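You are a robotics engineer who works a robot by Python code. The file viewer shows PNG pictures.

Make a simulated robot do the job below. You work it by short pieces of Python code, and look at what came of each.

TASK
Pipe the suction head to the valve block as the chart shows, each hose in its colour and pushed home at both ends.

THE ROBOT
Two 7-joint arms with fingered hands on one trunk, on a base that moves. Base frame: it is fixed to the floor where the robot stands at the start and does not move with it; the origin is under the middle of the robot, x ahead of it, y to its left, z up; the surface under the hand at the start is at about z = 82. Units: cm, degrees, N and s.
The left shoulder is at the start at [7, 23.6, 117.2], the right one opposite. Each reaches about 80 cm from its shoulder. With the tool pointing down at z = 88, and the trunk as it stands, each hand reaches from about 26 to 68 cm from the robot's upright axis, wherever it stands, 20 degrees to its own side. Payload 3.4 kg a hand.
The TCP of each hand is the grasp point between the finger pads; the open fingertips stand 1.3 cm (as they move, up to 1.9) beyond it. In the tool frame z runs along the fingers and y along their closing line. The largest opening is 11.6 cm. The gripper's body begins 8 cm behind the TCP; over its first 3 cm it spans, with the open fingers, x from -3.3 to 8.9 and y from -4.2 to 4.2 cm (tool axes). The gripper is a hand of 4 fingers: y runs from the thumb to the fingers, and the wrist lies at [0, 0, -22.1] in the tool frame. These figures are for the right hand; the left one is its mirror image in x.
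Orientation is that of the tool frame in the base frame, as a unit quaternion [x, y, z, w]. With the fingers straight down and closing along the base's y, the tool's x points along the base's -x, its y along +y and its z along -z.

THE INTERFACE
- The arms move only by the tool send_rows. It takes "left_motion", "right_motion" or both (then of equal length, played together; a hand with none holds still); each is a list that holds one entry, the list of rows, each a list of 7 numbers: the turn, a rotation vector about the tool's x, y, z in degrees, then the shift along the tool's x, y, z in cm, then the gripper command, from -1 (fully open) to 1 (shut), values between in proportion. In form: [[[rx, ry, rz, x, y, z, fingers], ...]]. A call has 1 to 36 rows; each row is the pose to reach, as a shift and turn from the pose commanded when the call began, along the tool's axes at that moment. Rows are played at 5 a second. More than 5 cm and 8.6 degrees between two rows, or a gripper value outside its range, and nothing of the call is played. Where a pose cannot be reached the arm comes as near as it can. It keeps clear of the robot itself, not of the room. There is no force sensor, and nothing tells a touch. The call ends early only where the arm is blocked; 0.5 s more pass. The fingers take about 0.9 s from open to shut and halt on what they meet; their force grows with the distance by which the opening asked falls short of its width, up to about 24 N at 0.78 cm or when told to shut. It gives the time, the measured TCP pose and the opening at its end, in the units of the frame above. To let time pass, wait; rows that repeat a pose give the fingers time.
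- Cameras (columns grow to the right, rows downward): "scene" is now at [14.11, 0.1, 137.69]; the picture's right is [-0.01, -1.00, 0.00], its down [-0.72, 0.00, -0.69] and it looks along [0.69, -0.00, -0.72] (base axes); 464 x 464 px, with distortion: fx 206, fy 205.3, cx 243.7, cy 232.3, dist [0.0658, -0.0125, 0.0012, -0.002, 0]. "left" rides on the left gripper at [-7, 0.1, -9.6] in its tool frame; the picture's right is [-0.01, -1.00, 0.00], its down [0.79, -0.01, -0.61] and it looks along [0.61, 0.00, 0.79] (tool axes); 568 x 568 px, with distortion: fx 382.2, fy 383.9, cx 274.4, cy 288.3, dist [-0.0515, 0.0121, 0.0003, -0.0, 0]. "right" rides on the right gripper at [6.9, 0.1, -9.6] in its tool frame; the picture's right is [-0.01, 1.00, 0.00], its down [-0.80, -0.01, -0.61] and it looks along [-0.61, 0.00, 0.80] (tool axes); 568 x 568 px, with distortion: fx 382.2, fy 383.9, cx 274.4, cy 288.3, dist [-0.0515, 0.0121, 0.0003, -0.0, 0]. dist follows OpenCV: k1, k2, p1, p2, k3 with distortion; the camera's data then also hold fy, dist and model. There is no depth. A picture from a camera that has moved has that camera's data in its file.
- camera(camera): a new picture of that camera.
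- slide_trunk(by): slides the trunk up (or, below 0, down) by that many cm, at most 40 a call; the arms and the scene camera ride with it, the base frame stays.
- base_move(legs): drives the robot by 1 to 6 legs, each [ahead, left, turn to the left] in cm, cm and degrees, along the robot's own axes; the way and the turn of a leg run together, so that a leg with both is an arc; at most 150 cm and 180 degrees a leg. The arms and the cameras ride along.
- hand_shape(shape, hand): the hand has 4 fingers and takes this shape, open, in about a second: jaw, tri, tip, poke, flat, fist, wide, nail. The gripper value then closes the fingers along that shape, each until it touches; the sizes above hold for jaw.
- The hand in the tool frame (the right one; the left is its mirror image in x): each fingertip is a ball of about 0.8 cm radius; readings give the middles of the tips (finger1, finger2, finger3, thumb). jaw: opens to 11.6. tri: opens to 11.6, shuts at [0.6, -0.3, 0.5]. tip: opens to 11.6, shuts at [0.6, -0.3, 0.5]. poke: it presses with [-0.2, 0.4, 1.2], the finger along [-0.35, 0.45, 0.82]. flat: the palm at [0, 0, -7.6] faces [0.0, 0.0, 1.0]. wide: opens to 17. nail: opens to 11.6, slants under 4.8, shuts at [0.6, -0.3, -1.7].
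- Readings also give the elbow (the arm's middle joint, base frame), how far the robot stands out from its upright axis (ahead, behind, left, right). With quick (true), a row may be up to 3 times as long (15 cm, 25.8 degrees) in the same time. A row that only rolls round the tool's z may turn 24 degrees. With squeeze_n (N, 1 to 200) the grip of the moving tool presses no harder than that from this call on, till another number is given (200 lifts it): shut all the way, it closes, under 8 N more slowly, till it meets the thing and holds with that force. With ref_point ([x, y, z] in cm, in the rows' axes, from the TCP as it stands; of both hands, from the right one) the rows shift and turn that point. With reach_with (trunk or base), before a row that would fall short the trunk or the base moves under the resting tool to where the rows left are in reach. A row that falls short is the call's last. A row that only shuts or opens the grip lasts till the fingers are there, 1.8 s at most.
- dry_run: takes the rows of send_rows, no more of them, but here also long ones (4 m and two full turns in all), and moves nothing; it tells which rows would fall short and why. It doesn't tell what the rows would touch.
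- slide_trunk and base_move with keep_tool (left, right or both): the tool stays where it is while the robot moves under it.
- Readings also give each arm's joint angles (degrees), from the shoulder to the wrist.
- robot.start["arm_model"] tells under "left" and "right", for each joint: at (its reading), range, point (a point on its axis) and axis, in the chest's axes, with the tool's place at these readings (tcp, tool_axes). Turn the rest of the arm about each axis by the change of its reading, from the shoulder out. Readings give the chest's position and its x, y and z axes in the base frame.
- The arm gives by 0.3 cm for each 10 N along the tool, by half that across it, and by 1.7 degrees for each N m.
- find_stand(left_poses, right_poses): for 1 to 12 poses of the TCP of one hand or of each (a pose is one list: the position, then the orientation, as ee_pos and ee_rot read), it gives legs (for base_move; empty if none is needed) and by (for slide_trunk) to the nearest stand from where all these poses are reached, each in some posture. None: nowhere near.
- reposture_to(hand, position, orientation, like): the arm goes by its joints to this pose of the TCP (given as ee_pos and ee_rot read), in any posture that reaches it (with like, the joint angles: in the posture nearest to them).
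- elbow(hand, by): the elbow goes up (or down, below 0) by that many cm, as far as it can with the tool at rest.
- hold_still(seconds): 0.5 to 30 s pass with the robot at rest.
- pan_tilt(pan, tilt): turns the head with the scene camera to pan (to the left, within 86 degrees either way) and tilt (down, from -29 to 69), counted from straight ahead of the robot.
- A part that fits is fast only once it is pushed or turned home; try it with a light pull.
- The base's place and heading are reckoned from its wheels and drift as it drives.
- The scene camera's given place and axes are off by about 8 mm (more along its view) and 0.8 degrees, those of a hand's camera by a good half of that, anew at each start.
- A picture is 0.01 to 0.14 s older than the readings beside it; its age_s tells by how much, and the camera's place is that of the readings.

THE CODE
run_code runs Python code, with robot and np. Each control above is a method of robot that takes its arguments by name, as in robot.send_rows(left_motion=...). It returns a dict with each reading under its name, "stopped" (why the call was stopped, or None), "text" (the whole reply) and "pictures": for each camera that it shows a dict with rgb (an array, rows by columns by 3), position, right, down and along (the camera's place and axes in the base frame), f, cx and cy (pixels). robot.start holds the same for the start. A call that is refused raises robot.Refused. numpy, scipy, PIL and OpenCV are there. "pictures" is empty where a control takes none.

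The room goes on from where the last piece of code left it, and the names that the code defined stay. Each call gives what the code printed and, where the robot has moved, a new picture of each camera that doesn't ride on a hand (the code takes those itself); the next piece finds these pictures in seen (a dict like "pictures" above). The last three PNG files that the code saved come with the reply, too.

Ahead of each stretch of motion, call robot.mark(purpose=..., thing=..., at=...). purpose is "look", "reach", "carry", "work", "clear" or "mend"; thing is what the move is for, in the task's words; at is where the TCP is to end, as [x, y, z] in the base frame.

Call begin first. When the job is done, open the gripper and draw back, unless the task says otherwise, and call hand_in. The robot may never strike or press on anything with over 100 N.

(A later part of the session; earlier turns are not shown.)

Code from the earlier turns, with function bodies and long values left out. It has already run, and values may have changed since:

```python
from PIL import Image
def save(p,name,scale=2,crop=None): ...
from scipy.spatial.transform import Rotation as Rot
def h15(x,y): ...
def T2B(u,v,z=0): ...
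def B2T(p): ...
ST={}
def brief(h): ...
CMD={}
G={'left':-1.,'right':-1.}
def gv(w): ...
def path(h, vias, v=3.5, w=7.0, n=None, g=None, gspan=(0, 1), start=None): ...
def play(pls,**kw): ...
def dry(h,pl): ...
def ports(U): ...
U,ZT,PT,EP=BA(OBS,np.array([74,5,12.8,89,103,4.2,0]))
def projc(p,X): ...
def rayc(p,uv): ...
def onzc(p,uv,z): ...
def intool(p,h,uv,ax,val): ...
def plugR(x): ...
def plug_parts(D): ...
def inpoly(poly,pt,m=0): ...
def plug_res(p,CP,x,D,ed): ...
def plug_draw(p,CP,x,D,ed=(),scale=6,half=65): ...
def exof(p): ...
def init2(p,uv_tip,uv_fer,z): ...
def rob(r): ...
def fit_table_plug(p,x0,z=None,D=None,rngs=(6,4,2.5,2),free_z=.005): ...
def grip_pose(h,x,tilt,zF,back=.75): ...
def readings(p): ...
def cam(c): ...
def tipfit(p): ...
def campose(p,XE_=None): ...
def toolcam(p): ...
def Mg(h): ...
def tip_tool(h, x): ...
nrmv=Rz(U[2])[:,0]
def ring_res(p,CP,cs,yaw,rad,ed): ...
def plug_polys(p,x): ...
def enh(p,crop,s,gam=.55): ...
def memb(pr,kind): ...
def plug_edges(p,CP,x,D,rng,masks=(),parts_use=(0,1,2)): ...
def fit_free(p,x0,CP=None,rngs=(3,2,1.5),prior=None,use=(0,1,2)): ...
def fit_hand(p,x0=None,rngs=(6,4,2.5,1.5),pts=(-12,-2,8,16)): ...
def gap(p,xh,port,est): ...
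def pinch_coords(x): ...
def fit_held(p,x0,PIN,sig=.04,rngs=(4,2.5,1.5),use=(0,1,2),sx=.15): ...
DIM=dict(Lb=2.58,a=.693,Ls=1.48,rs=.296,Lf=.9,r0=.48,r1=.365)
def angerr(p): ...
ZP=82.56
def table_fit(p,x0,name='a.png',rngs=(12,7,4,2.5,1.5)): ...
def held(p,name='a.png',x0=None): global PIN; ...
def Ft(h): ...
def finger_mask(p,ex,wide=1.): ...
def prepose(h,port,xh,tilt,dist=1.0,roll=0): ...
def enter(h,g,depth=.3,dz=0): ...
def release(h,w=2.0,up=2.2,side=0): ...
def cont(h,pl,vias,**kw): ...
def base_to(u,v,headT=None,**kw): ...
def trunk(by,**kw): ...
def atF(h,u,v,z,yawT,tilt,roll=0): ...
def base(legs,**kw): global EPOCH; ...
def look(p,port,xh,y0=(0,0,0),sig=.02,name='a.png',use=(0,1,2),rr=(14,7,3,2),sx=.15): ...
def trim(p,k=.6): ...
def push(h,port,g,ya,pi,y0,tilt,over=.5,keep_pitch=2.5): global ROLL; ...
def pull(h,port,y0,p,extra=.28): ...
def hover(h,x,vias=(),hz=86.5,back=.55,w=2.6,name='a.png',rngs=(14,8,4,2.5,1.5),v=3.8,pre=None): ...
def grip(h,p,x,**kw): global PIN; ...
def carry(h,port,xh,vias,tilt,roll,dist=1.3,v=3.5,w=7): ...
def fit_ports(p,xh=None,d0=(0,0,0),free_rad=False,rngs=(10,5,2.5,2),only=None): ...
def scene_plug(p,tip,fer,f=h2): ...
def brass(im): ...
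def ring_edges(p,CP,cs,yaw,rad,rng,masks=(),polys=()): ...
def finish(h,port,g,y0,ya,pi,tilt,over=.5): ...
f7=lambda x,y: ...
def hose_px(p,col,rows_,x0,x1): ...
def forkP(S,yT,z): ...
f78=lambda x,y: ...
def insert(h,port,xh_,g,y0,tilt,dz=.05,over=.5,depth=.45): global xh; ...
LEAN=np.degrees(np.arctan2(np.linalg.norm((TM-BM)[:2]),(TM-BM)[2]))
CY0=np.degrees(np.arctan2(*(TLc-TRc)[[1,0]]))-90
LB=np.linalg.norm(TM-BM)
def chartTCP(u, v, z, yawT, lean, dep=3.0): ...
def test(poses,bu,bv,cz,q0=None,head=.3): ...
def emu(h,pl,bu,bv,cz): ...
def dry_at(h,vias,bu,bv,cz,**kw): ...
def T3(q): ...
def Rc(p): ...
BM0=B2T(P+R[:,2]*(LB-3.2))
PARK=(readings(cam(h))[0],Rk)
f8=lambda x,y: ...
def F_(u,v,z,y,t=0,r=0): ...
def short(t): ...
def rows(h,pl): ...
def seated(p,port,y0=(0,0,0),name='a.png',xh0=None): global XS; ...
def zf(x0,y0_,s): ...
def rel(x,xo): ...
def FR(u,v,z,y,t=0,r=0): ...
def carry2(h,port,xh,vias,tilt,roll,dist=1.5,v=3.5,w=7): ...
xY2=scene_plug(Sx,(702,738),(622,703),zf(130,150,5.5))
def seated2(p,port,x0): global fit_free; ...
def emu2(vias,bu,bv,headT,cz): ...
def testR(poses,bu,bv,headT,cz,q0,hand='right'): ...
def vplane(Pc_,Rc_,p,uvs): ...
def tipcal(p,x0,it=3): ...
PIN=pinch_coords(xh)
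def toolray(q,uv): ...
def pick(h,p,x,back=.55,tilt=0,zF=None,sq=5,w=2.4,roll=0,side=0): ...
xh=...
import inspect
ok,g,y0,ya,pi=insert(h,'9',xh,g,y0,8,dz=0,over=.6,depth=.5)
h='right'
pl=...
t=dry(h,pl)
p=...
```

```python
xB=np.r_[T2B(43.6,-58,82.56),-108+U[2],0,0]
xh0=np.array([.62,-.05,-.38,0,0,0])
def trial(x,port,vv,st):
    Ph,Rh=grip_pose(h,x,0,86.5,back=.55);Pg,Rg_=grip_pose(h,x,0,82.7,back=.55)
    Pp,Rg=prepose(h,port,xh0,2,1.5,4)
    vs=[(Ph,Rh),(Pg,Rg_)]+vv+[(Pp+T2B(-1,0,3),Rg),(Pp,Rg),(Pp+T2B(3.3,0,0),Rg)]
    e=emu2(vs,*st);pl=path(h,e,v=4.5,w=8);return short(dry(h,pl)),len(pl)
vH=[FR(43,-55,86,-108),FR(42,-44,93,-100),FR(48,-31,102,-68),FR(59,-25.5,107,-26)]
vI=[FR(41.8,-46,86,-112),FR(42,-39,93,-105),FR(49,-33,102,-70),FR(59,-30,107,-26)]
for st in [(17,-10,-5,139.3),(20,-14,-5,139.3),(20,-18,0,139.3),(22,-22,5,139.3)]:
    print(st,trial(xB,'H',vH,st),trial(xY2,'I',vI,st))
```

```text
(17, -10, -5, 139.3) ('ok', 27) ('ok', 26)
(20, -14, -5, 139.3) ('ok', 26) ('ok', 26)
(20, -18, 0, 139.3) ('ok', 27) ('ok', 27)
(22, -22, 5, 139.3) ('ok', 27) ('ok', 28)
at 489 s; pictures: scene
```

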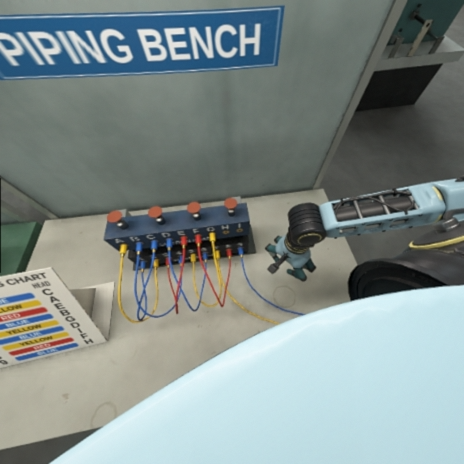

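```python
print(LB,PARK,BM0,CY0,LEAN)
def ctrial(st):
    vs=[chartTCP(48.5,30,82.45,5,LEAN,-3.5),chartTCP(48.5,30,82.45,5,LEAN,3.2),chartTCP(46,29,86,5,20,3.2),chartTCP(34,15,88,5,15,3.2),chartTCP(31,-10,87,10,15,3.2),chartTCP(32,-32,85,20,22,3.2),chartTCP(44.5,-30,82.45,20,LEAN,3.2),chartTCP(44.5,-30,82.45,20,LEAN,-3.5)]
    e=emu2(vs,*st);pl=path('left',e,v=4.5,w=8);return short(dry('left',pl)),len(pl)
for st in [(17,-10,-5,139.3),(16,-10,-10,139.3),(20,-14,-5,139.3),(14,-8,-13,139.3),(17,-12,-8,139.3)]:
    print(st,ctrial(st))
brief('left')
```

```text
30.189816163733095 (array([ 53.77,  44.28, 106.01]), array([[-0.31,  0.83, -0.47],
       [ 0.95,  0.27, -0.15],
       [ 0.  , -0.49, -0.87]])) [ 46.64 -28.21  82.25] 20.510859282963153 29.59958532977054
(17, -10, -5, 139.3) ('r16-24  joint 4 at its end; short by 1.3 cm and 0.0 degrees', 33)
(16, -10, -10, 139.3) ('r17-27  joint 4 at its end; short by 3.0 cm and 0.0 degrees', 34)
(20, -14, -5, 139.3) ('r17-28  joint 4 at its end; short by 4.0 cm and 0.0 degrees', 34)
(14, -8, -13, 139.3) ('r17-25  joint 4 at its end; short by 1.9 cm and 0.0 degrees', 34)
(17, -12, -8, 139.3) ('r17-27  joint 4 at its end; short by 2.5 cm and 1.0 degrees', 34)
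left T [ 55.73   7.98 128.33] q [  93.   65.  -71.  124.  104. -106.   34.] w 2.55 elbowT [ 32.  25. 141.] chest [33.07, -18.99, 139.34] base [32.84, -18.73, 32.0] t 488.6
at 489 s; pictures: scene
```

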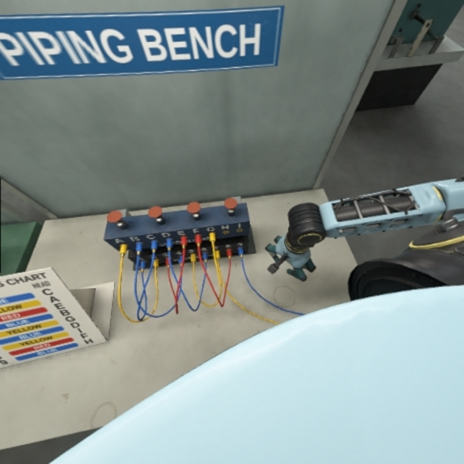

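```python
def ctrial(st):
    vs=[chartTCP(48.5,30,82.45,5,LEAN,-3.5),chartTCP(48.5,30,82.45,5,LEAN,3.2),chartTCP(46,29,84.5,5,LEAN,3.2),chartTCP(34,17,84.5,3,LEAN,3.2),chartTCP(32,-8,84.5,3,LEAN,3.2),chartTCP(33.5,-33,84,17,LEAN,3.2),chartTCP(44.5,-30,82.45,20,LEAN,3.2),chartTCP(44.5,-30,82.45,20,LEAN,-3.5)]
    e=emu2(vs,*st);pl=path('left',e,v=4.5,w=8);return short(dry('left',pl)),len(pl)
for st in [(17,-10,-5,139.3),(16,-10,-10,139.3),(20,-14,-5,139.3),(14,-8,-13,139.3),(17,-12,-8,139.3)]:
    print(st,ctrial(st))
```

```text
(17, -10, -5, 139.3) ('ok', 30)
(16, -10, -10, 139.3) ('ok', 31)
(20, -14, -5, 139.3) ('ok', 31)
(14, -8, -13, 139.3) ('ok', 31)
(17, -12, -8, 139.3) ('ok', 31)
at 489 s; pictures: scene
```

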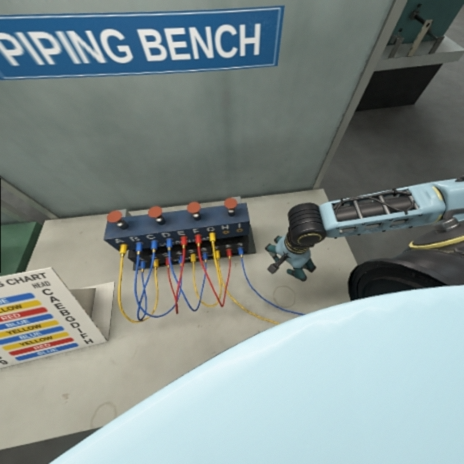

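```python
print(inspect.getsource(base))
robot.mark(purpose='reach',thing='free end of the blue hose from valve 9',at=T2B(43.6,-57,85).tolist())
o=base_to(17,-11,-5);print(o['stopped']);brief('right');brief('left')
p=cam('right');save(p,'r.png',1.5)
Sx=cam('scene');save(Sx,'s.png',2)
```

```text
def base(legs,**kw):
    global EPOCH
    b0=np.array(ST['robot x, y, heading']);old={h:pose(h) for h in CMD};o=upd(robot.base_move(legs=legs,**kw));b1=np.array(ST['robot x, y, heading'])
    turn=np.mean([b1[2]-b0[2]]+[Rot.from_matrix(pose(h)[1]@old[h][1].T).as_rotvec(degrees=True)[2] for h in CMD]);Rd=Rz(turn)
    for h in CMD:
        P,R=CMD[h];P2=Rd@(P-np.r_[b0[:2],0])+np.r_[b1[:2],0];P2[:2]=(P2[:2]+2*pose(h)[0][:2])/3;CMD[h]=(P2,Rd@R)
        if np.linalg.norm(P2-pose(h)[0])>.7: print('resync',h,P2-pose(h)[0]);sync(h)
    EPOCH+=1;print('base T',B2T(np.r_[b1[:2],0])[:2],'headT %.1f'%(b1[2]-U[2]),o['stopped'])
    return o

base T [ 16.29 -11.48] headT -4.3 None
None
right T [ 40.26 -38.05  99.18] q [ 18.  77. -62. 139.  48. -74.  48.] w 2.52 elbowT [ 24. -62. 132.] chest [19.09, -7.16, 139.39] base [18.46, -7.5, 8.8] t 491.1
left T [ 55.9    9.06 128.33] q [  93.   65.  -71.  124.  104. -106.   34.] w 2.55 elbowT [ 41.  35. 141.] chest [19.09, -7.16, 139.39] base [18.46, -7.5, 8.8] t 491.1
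at 491 s; pictures: scene, r.png, s.png
```

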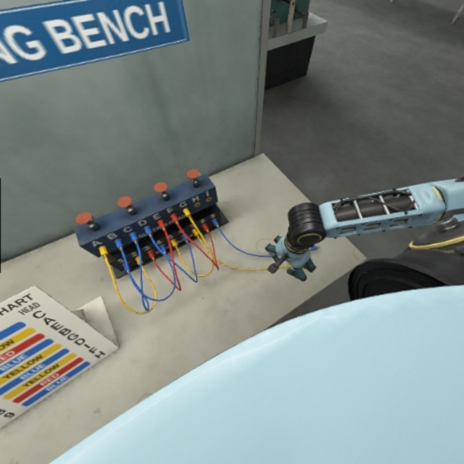

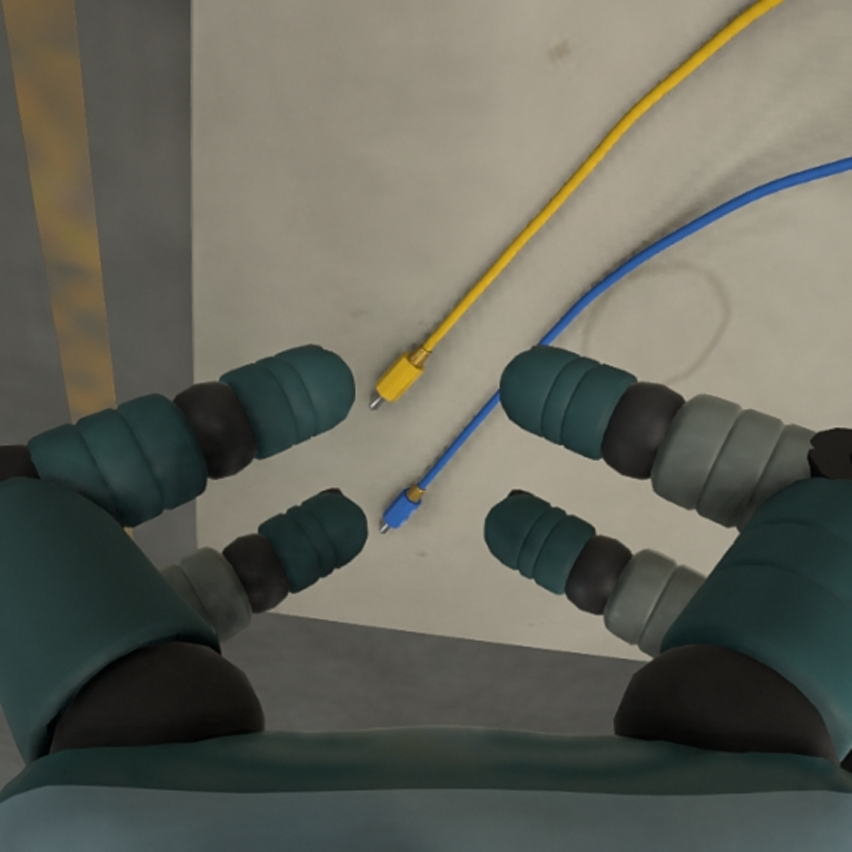

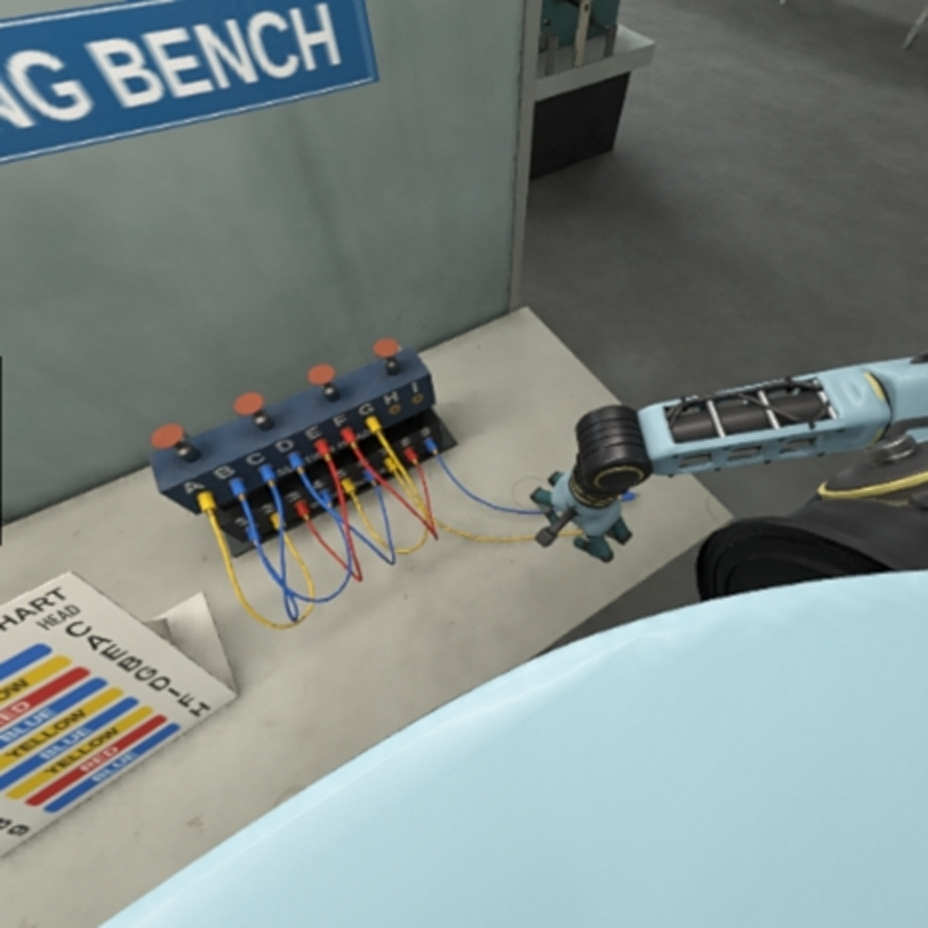

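```python
xB=scene_plug(p,(381,532),(421,488),h15)
xY=scene_plug(p,(372,409),(429,347),h15)
h='right';COL='blue'
robot.mark(purpose='reach',thing='free end of the blue hose from valve 9',at=xB[:3].tolist())
Lp,x=hover(h,xB,vias=[FR(42.5,-52,92,-102)],rngs=(22,14,8,4,2.5,1.5),v=4.2)
print(B2T(x[:3]),x[3]-U[2],x)
```

```text
scene plug [ 43.25 -57.4   82.56] yawT -111 len 4.9
scene plug [ 41.25 -47.36  82.56] yawT -117 len 5.2
right T [ 44.39 -54.86  84.82] q [ 13.  72. -61.  93.  62. -46.  44.] w 2.52 elbowT [ 24. -61. 129.] chest [19.04, -7.13, 139.39] base [18.46, -7.5, 8.8] t 493.2
trim [0.13 0.29 0.02]
plug T [ 43.17 -57.41  82.56] yawT -111.0 pitch 0.1 roll 0.5 res 0.13 199
[ 43.17 -57.41  82.56] -111.02964532980683 [ 55.03 -46.16  82.56 -97.96   0.11   0.51]
at 493 s; pictures: scene, a.png
```

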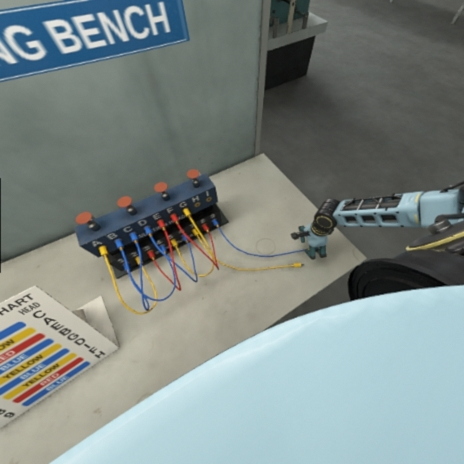

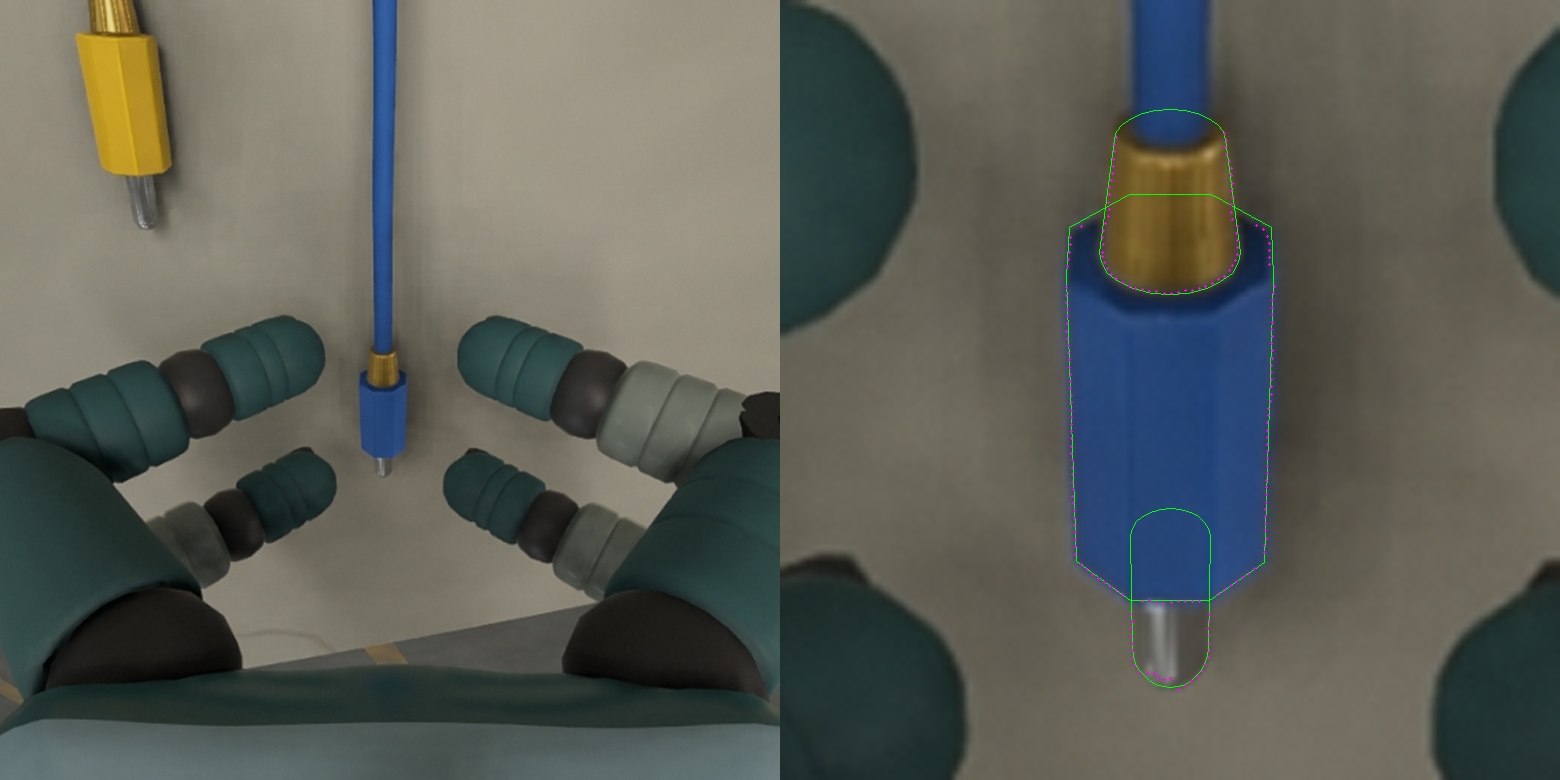

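```python
xh=grip(h,Lp,x)
```

```text
grip lag [-0.    0.02  0.15] tips [1.01, 1.36, -1.32, -0.92] free [ 0.67  0.01 -0.36 -0.78  1.06  0.8 ] held [ 0.71  0.01 -0.39 -0.85  1.28  0.7 ] 188 0.17
at 495 s; pictures: scene, b.png
```

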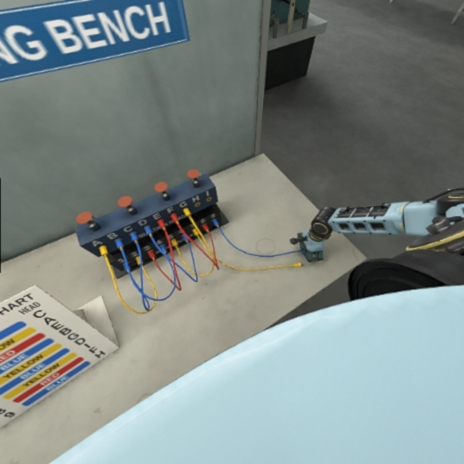

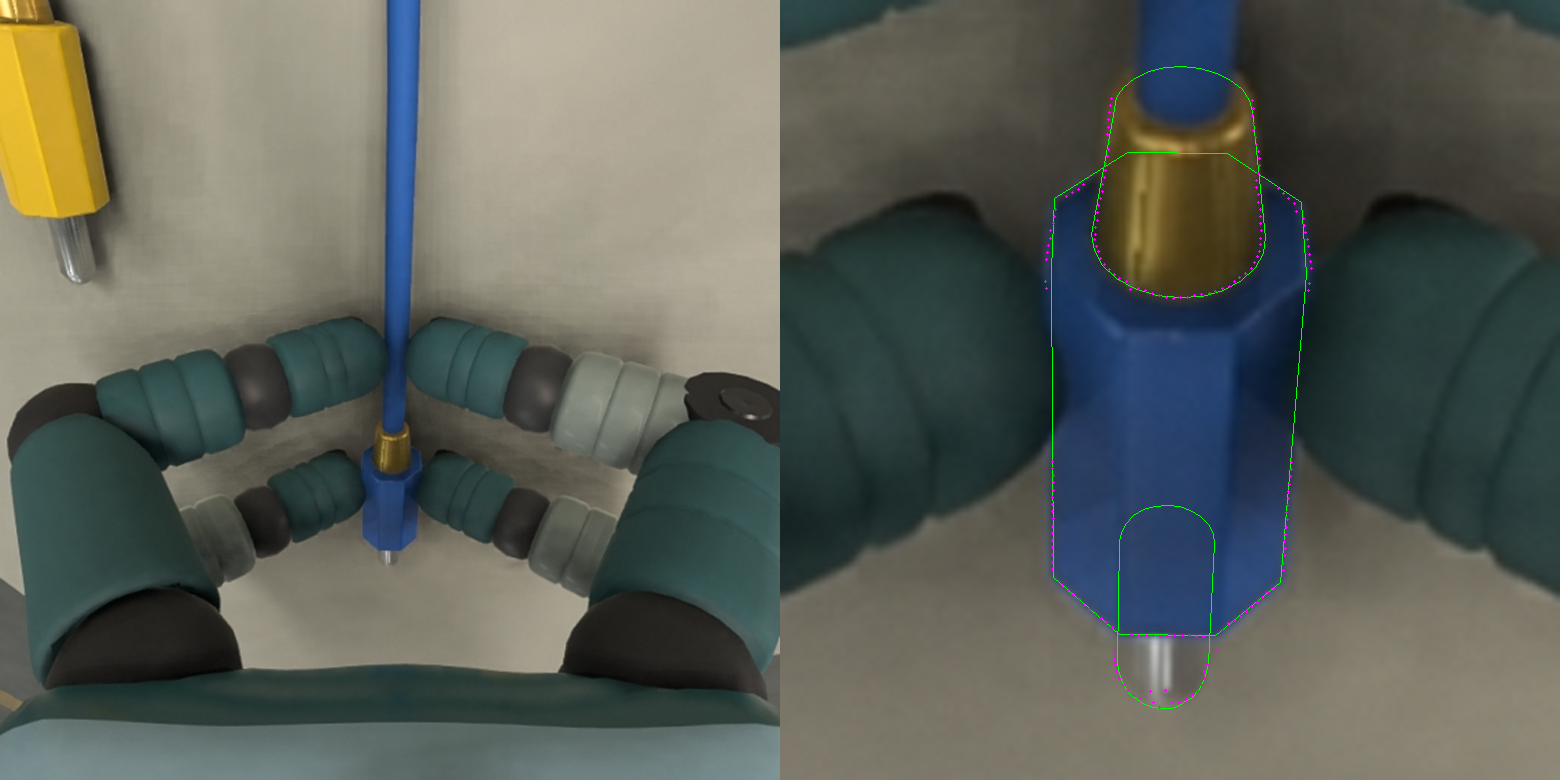

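```python
robot.mark(purpose='carry',thing='blue plug to head port H',at=(ports(U)['H']-nrmv*6).tolist())
vH=[FR(43.3,-53,87.5,-108),FR(43,-43,94,-98),FR(49,-31,102,-68),FR(59,-25.5,107,-26)]
xh,g,y0,est,ya,pi=carry(h,'H',xh,vH,2,4,dist=1.5)
```

```text
right T [ 65.63 -24.98 100.1 ] q [ 54.  28. -70.  84.  59. -83. -44.] w 0.23 elbowT [ 42. -47. 125.] chest [19.16, -6.95, 139.29] base [18.46, -7.5, 8.8] t 500.9
[0.9, 1.32, -1.21, -0.71]
plug [ 0.41  0.03 -0.44 -0.91 -3.57  7.85] 0.22 147 pin [-0.44 -0.04  0.41] | port [ 71.77 -25.01 101.99] 0.06 80 | GAP [1.42 0.01 0.53] yaw 0.2 pitch -1.5 lag [ 0.02  0.16 -0.15]
at 501 s; pictures: scene, a.png
```

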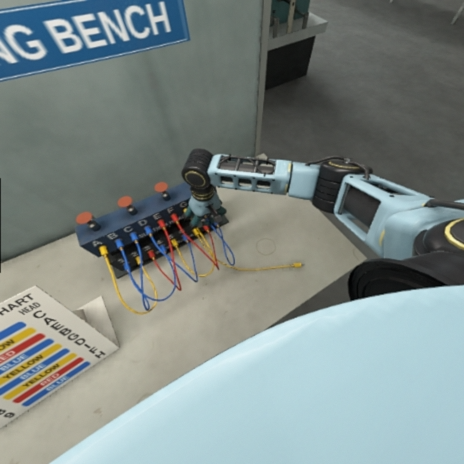

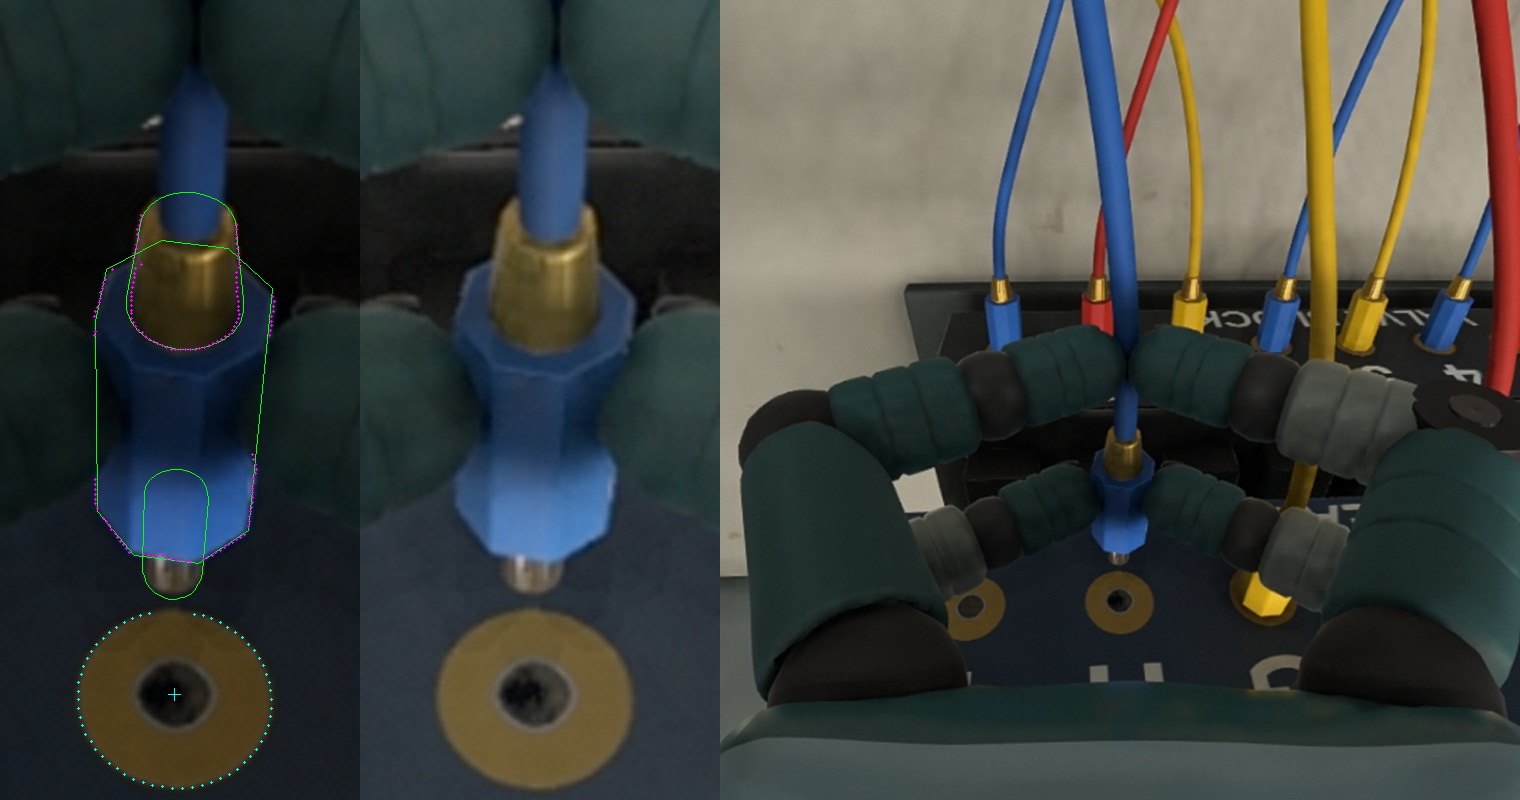

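```python
robot.mark(purpose='work',thing='blue plug into port H',at=(CMD[h][0]+g+nrmv*1.2).tolist())
P,R=CMD[h];gT=B2T(g)
play({h:[(P+T2B(d,gT[1]*f,(gT[2]-.05)*f),R,G[h]) for d,f in ((.3,.6),(.75,1),(1.05,1))]})
p=cam(h);xh,g,y0,est,ya,pi=look(p,'H',xh,y0,use=(0,2),rr=(8,4,2))
```

```text
plug [ 0.4   0.03 -0.45 -0.86 -3.97 10.56] 0.18 145 pin [-0.43 -0.03  0.42] | port [ 71.82 -24.98 101.96] 0.05 57 | GAP [ 0.42 -0.01  0.08] yaw 0.3 pitch -2.1 lag [ 0.    0.09 -0.05]
at 503 s; pictures: scene, a.png
```

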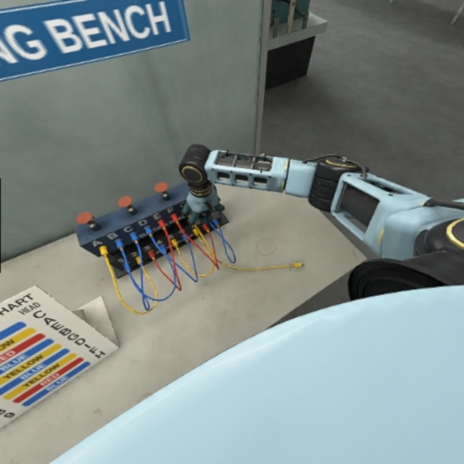

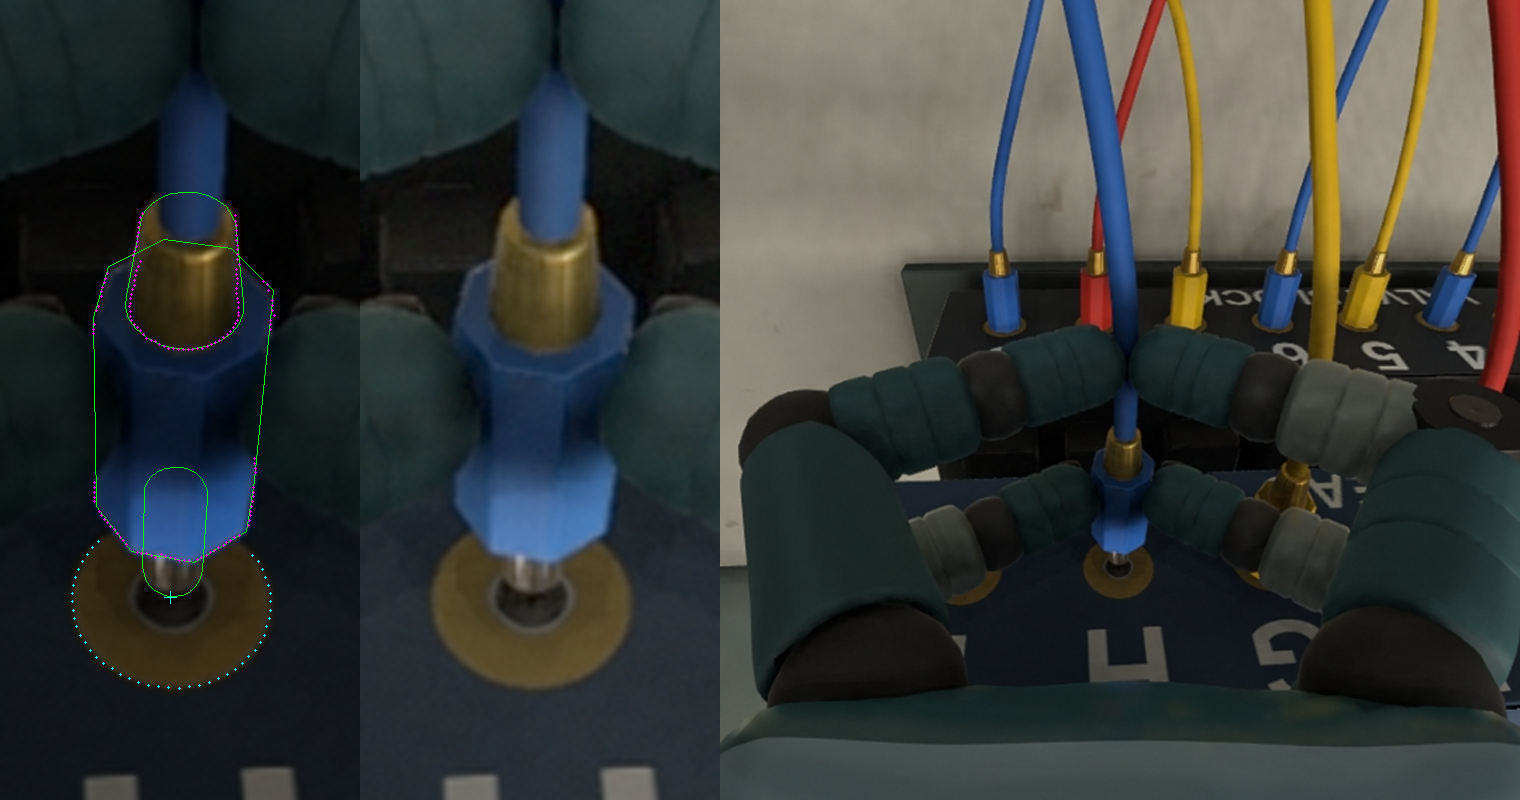

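```python
def insert2(h,port,xh_,g,y0,tilt,dz=-.02,over=.6,depth=.5):
    global xh
    xh=xh_;P,R=CMD[h];gT=B2T(g);gT[2]+=dz
    play({h:[(P+T2B((gT[0]+depth)*k,gT[1]*f,gT[2]*f),R,G[h]) for k,f in ((.2,.9),(.5,1),(.8,1),(1,1))]})
    p=cam(h);xh,g,y0,est,ya,pi=look(p,port,xh,y0,use=(0,2),rr=(6,3,2));gT=B2T(g)
    if not(gT[0]<-.04 and abs(gT[1])<.13 and abs(gT[2]+.07)<.17): print('NOT IN');return False,g,y0,ya,pi
    return finish(h,port,g,y0,ya,pi,tilt,over),g,y0,ya,pi
ok,g,y0,ya,pi=insert2(h,'H',xh,g,y0,2,dz=-.04);print(ok)
```

```text
plug [  0.05   0.03  -0.44  -1.28 -11.77   8.76] 0.31 105 pin [-0.13 -0.03  0.42] | port [ 71.91 -24.89 101.84] 0.03 45 | GAP [0.44 0.01 0.22] yaw 0.5 pitch -9.7 lag [-0.44  0.14 -0.02]
NOT IN
False
at 505 s; pictures: scene, a.png
```

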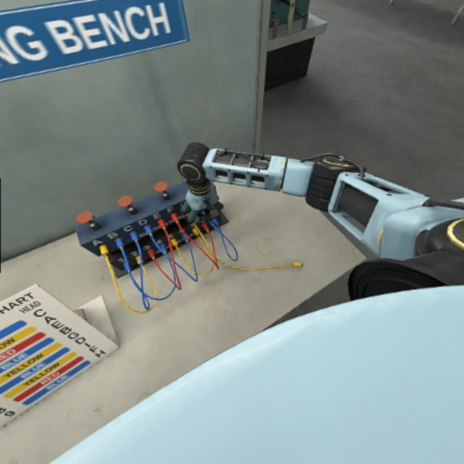

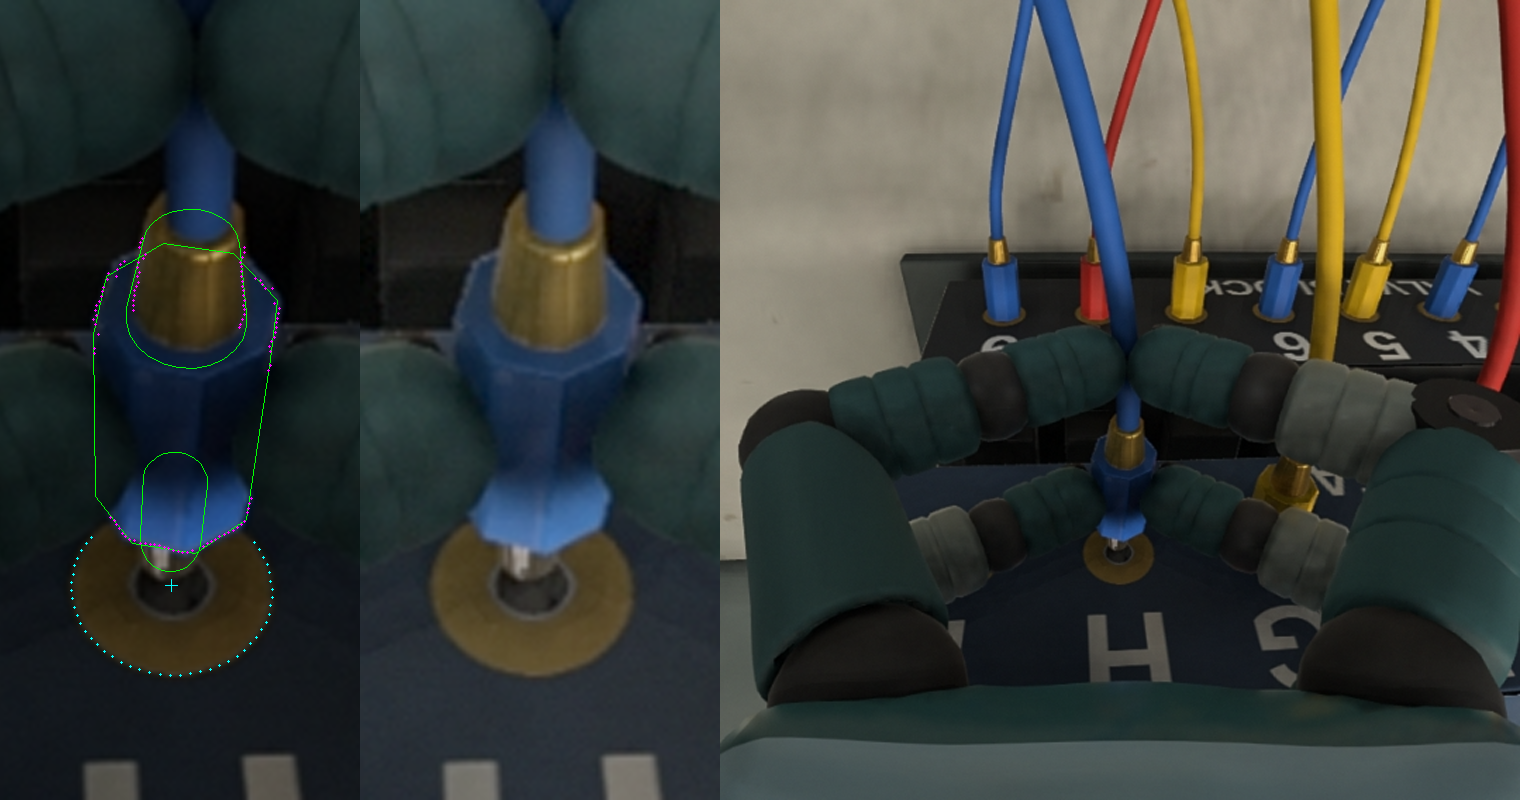

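```python
print(ST['right_fingertips'],ST['right_gripper_width'],DIM,PIN)
pH=cam(h)
Image.fromarray(np.hstack([enh(p,(245,270,325,430),6,.6),enh(pH,(245,270,325,430),6,.6)])).save('b.png')
```

```text
[[1.93, 0.9, -1.77], [-1.92, 1.29, -1.77], [-1.86, -1.07, -1.76], [1.81, -0.71, -1.75]] 0.21 {'Lb': 2.58, 'a': 0.693, 'Ls': 1.48, 'rs': 0.296, 'Lf': 0.9, 'r0': 0.48, 'r1': 0.365} [-0.7  -0.02  0.41]
at 505 s; pictures: b.png
```

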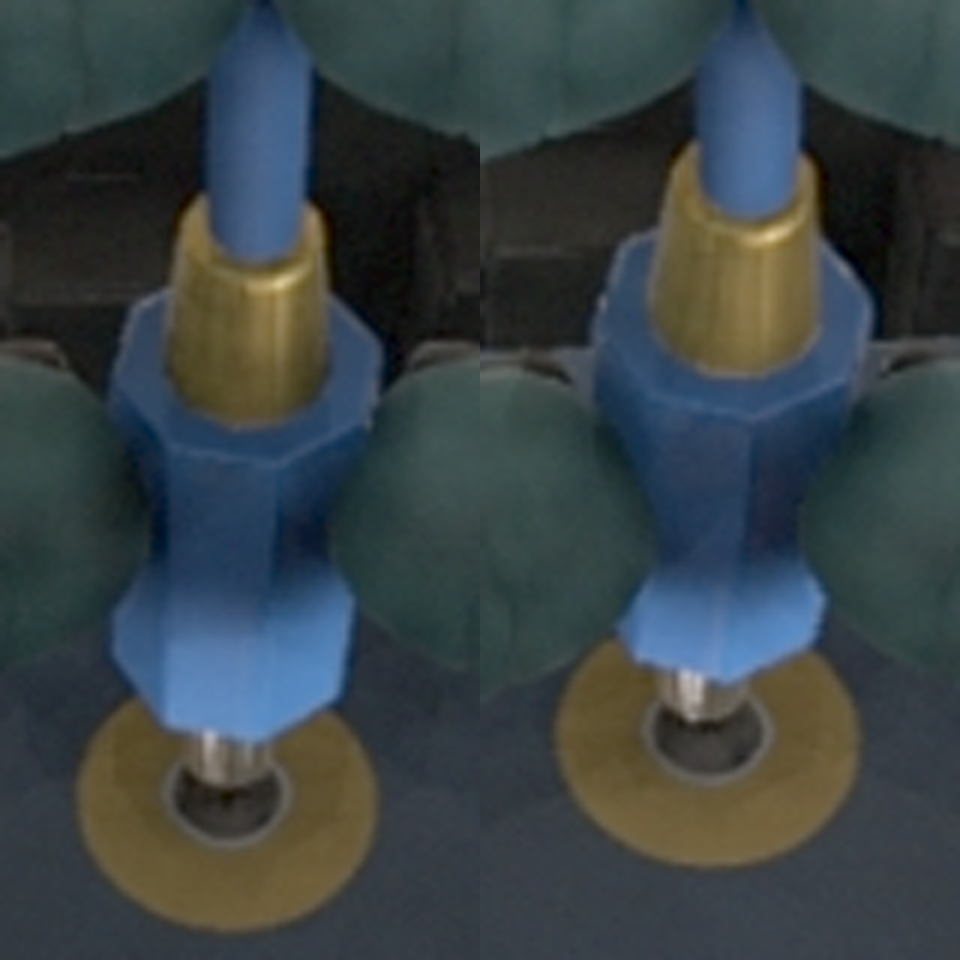

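```python
est,y_,red,e2=fit_ports(pH,xh,y0,rngs=(6,3,2));print(B2T(est['H']))
res=[]
for pic,nm in ((p,'before'),(pH,'now')):
  for x0 in ([.4,0,-.75,-1,-8,18],[.2,0,-.55,-1,-8,18],[.65,0,-.65,-1,-3,12],[.4,0,-.7,-1,-12,22]):
    xf,ed,e=fit_free(pic,np.array(x0,float),toolcam(pic),(4,2.5,1.5),lambda y:np.r_[(y[2]-x0[2])/.3],(0,2))
    gg,ya_,pi_=gap(pic,xf,'H',est);print(nm,xf,round(e,2),len(ed),'pin',pinch_coords(xf),'GAP',B2T(gg),round(pi_,1))
    res.append((pic,xf,ed))
Image.fromarray(np.hstack([plug_draw(a,toolcam(a),b,DIM,c,6,70)[:,220:-220] for a,b,c in (res[2],res[4],res[5],res[7])])).save('b.png')
```

```text
[ 71.91 -24.89 101.83]
before [ 0.51  0.03 -0.54 -0.78 -3.28 12.8 ] 0.23 145 pin [-0.54 -0.04  0.51] GAP [0.4  0.08 0.  ] -1.4
before [ 0.49  0.03 -0.52 -0.84 -3.42 12.33] 0.2 145 pin [-0.52 -0.04  0.49] GAP [ 0.42  0.08 -0.01] -1.5
before [ 0.5   0.03 -0.53 -0.8  -3.38 11.92] 0.2 148 pin [-0.53 -0.04  0.5 ] GAP [0.4  0.08 0.  ] -1.5
before [ 0.57  0.03 -0.58 -0.99 -2.84 16.  ] 0.24 146 pin [-0.6  -0.04  0.55] GAP [0.34 0.08 0.03] -1.0
now [ 0.2   0.04 -0.7  -1.53 -6.55 14.63] 0.21 150 pin [-0.28 -0.05  0.67] GAP [ 0.23 -0.01  0.25] -4.5
now [ 0.17  0.04 -0.67 -1.55 -6.75 14.44] 0.2 149 pin [-0.25 -0.05  0.65] GAP [ 0.26 -0.    0.23] -4.7
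now [ 0.27  0.03 -0.67 -2.02 -3.71 12.72] 0.28 120 pin [-0.32 -0.04  0.66] GAP [0.15 0.03 0.1 ] -1.7
now [ 0.2   0.05 -0.69 -1.48 -6.66 14.88] 0.22 148 pin [-0.28 -0.05  0.67] GAP [ 0.23 -0.01  0.25] -4.6
at 505 s; pictures: b.png
```

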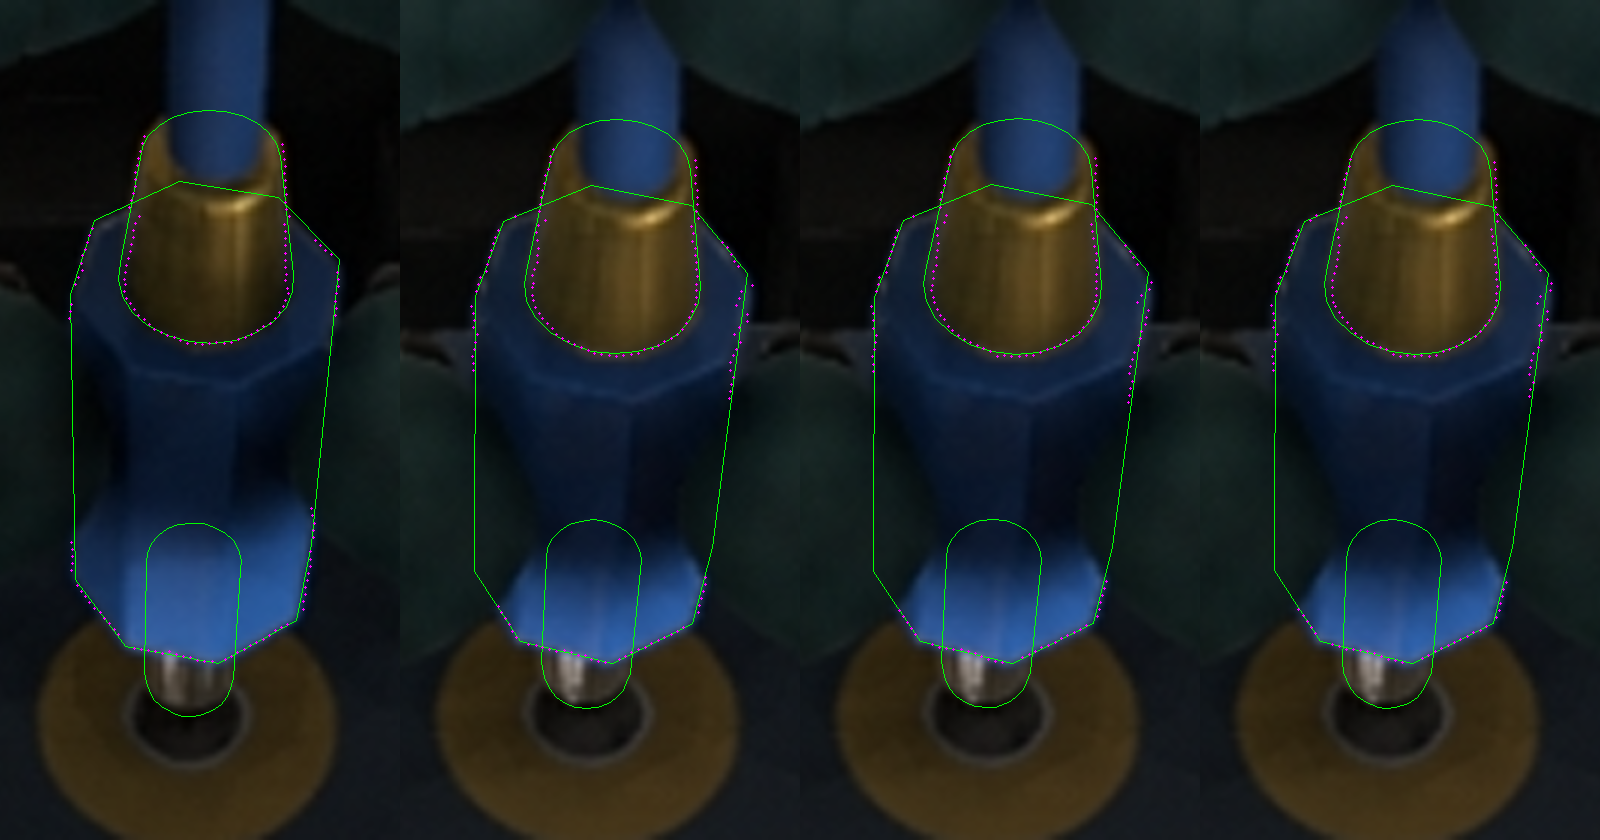

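```python
xh=res[4][1].copy();xh[:]=(res[4][1]+res[5][1]+res[7][1])/3;PIN=pinch_coords(xh)
# free-state offset of the tool from its command, from the picture before the contact
Pb,Rb=p['tool'];Pc,Rc_=p['cmd'];dPf=Pb-Pc;dRf=Rb@Rc_.T
P,R=CMD[h];tipf=P+dPf+dRf@R@tip_tool(h,xh);gf=B2T(est['H']-tipf);print('free gap',gf,'lag now',B2T(pH['tool'][0]-P),Rot.from_matrix(pH['tool'][1]@R.T).as_rotvec(degrees=True),Rot.from_matrix(dRf).as_rotvec(degrees=True))
b=gf[0]-.36
robot.mark(purpose='mend',thing='blue plug at port H',at=(P+T2B(b,gf[1],gf[2])).tolist())
play({h:[(P+T2B(b*k,gf[1]*f,(gf[2]+.02)*f),R,G[h]) for k,f in ((.6,.1),(1,.55),(1,1))]})
def look2(p,port,xh,y0,sig=.1):
    global PIN
    ty=[t[1] for t in ST[h+'_fingertips']];print('tips',ty,round(ty[1]-ty[2],2))
    x0=xh.copy();xf,ed,e=fit_free(p,x0,toolcam(p),(4,2.5,1.5),lambda y:np.r_[(y[2]-x0[2])/sig],(0,2))
    est,y,red,e2=fit_ports(p,xf,y0,rngs=(8,4,2));g,ya,pi=gap(p,xf,port,est);PIN=pinch_coords(xf)
    print('plug',xf,round(e,2),len(ed),'pin',PIN,'| port',B2T(est[port]),round(e2,2),len(red),'| GAP',B2T(g),'yaw %.1f pitch %.1f'%(ya,pi),'lag',B2T(readings(p)[0]-p['cmd'][0]))
    Image.fromarray(np.hstack([plug_draw(p,toolcam(p),xf,DIM,ed,6,80)[:,240:-240],enh(p,(245,270,325,430),6,.6)])).save('a.png')
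    return xf,g,y[:3],est,ya,pi
p=cam(h);xh,g,y0,est,ya,pi=look2(p,'H',xh,y0)
```

```text
free gap [-0.2   0.09  0.27] lag now [-0.43  0.14 -0.02] [ 0.01 -0.17  0.21] [-0.15  0.04  0.13]
tips [0.9, 1.19, -1.07, -0.71] 2.26
plug [ 0.27 -0.03 -0.79 -2.87 -9.03 13.65] 0.22 136 pin [-0.39  0.01  0.74] | port [ 71.94 -25.03 101.86] 0.04 41 | GAP [ 0.35 -0.02  0.19] yaw -1.4 pitch -7.2 lag [-0.04  0.07 -0.01]
at 506 s; pictures: scene, a.png
```

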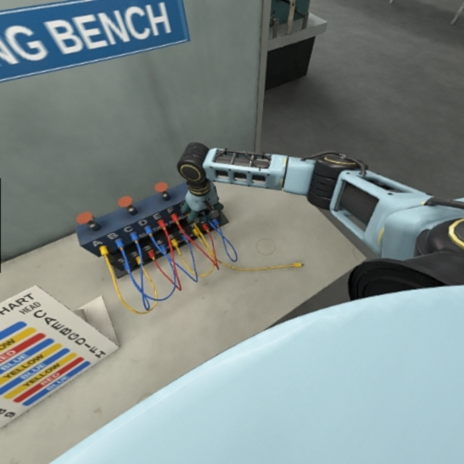

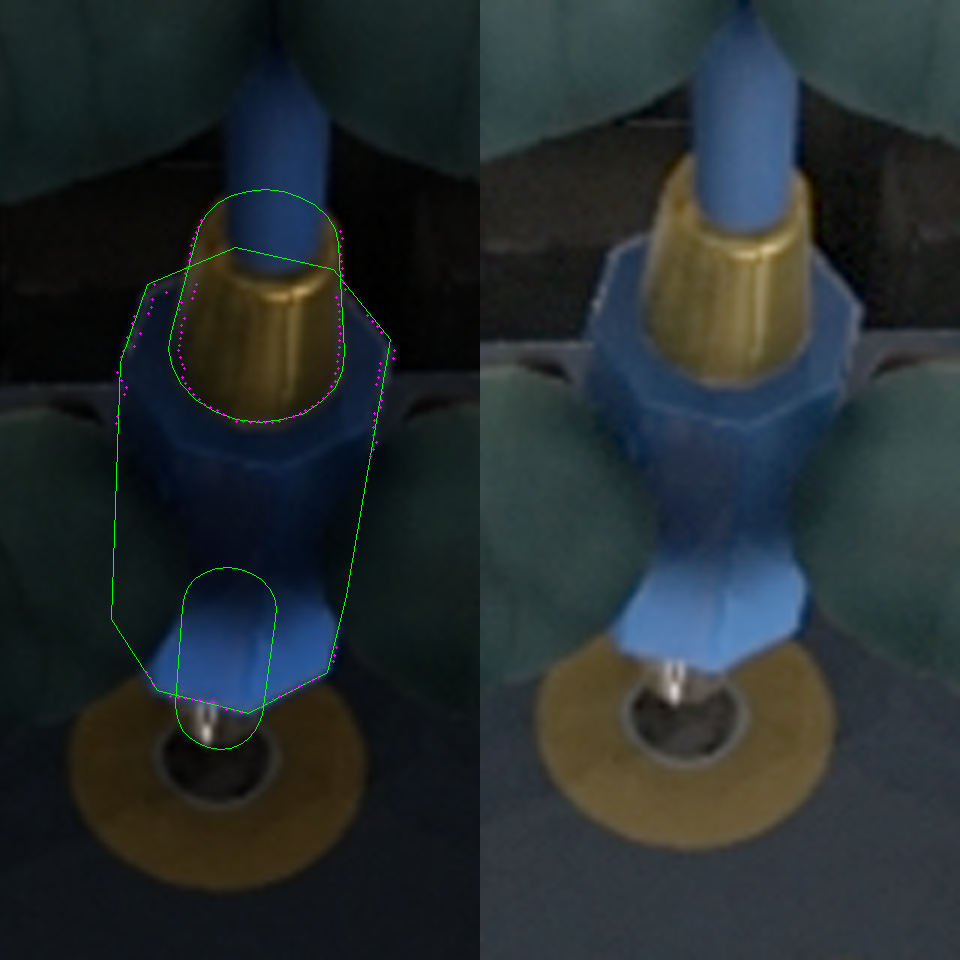

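```python
P,R=CMD[h]
robot.mark(purpose='work',thing='blue plug into port H',at=(P+T2B(1.25,0,0)).tolist())
play({h:[(P+T2B(a,-.01,z),R,G[h]) for a,z in ((-.04,.30),(.08,.35),(.42,.35),(.78,.28),(1.08,.1),(1.25,0.))]})
p=cam(h);xh,g,y0,est,ya,pi=look2(p,'H',xh,y0,sig=.15)
```

```text
tips [0.9, 1.11, -0.98, -0.71] 2.09
plug [ -0.01   0.14  -0.92  -2.28 -12.7   29.97] 0.27 118 pin [-0.18 -0.14  0.9 ] | port [ 72.   -24.83 101.77] 0.04 19 | GAP [-0.01 -0.12  0.07] yaw -0.4 pitch -10.3 lag [-0.55  0.13  0.27]
at 508 s; pictures: scene, a.png
```

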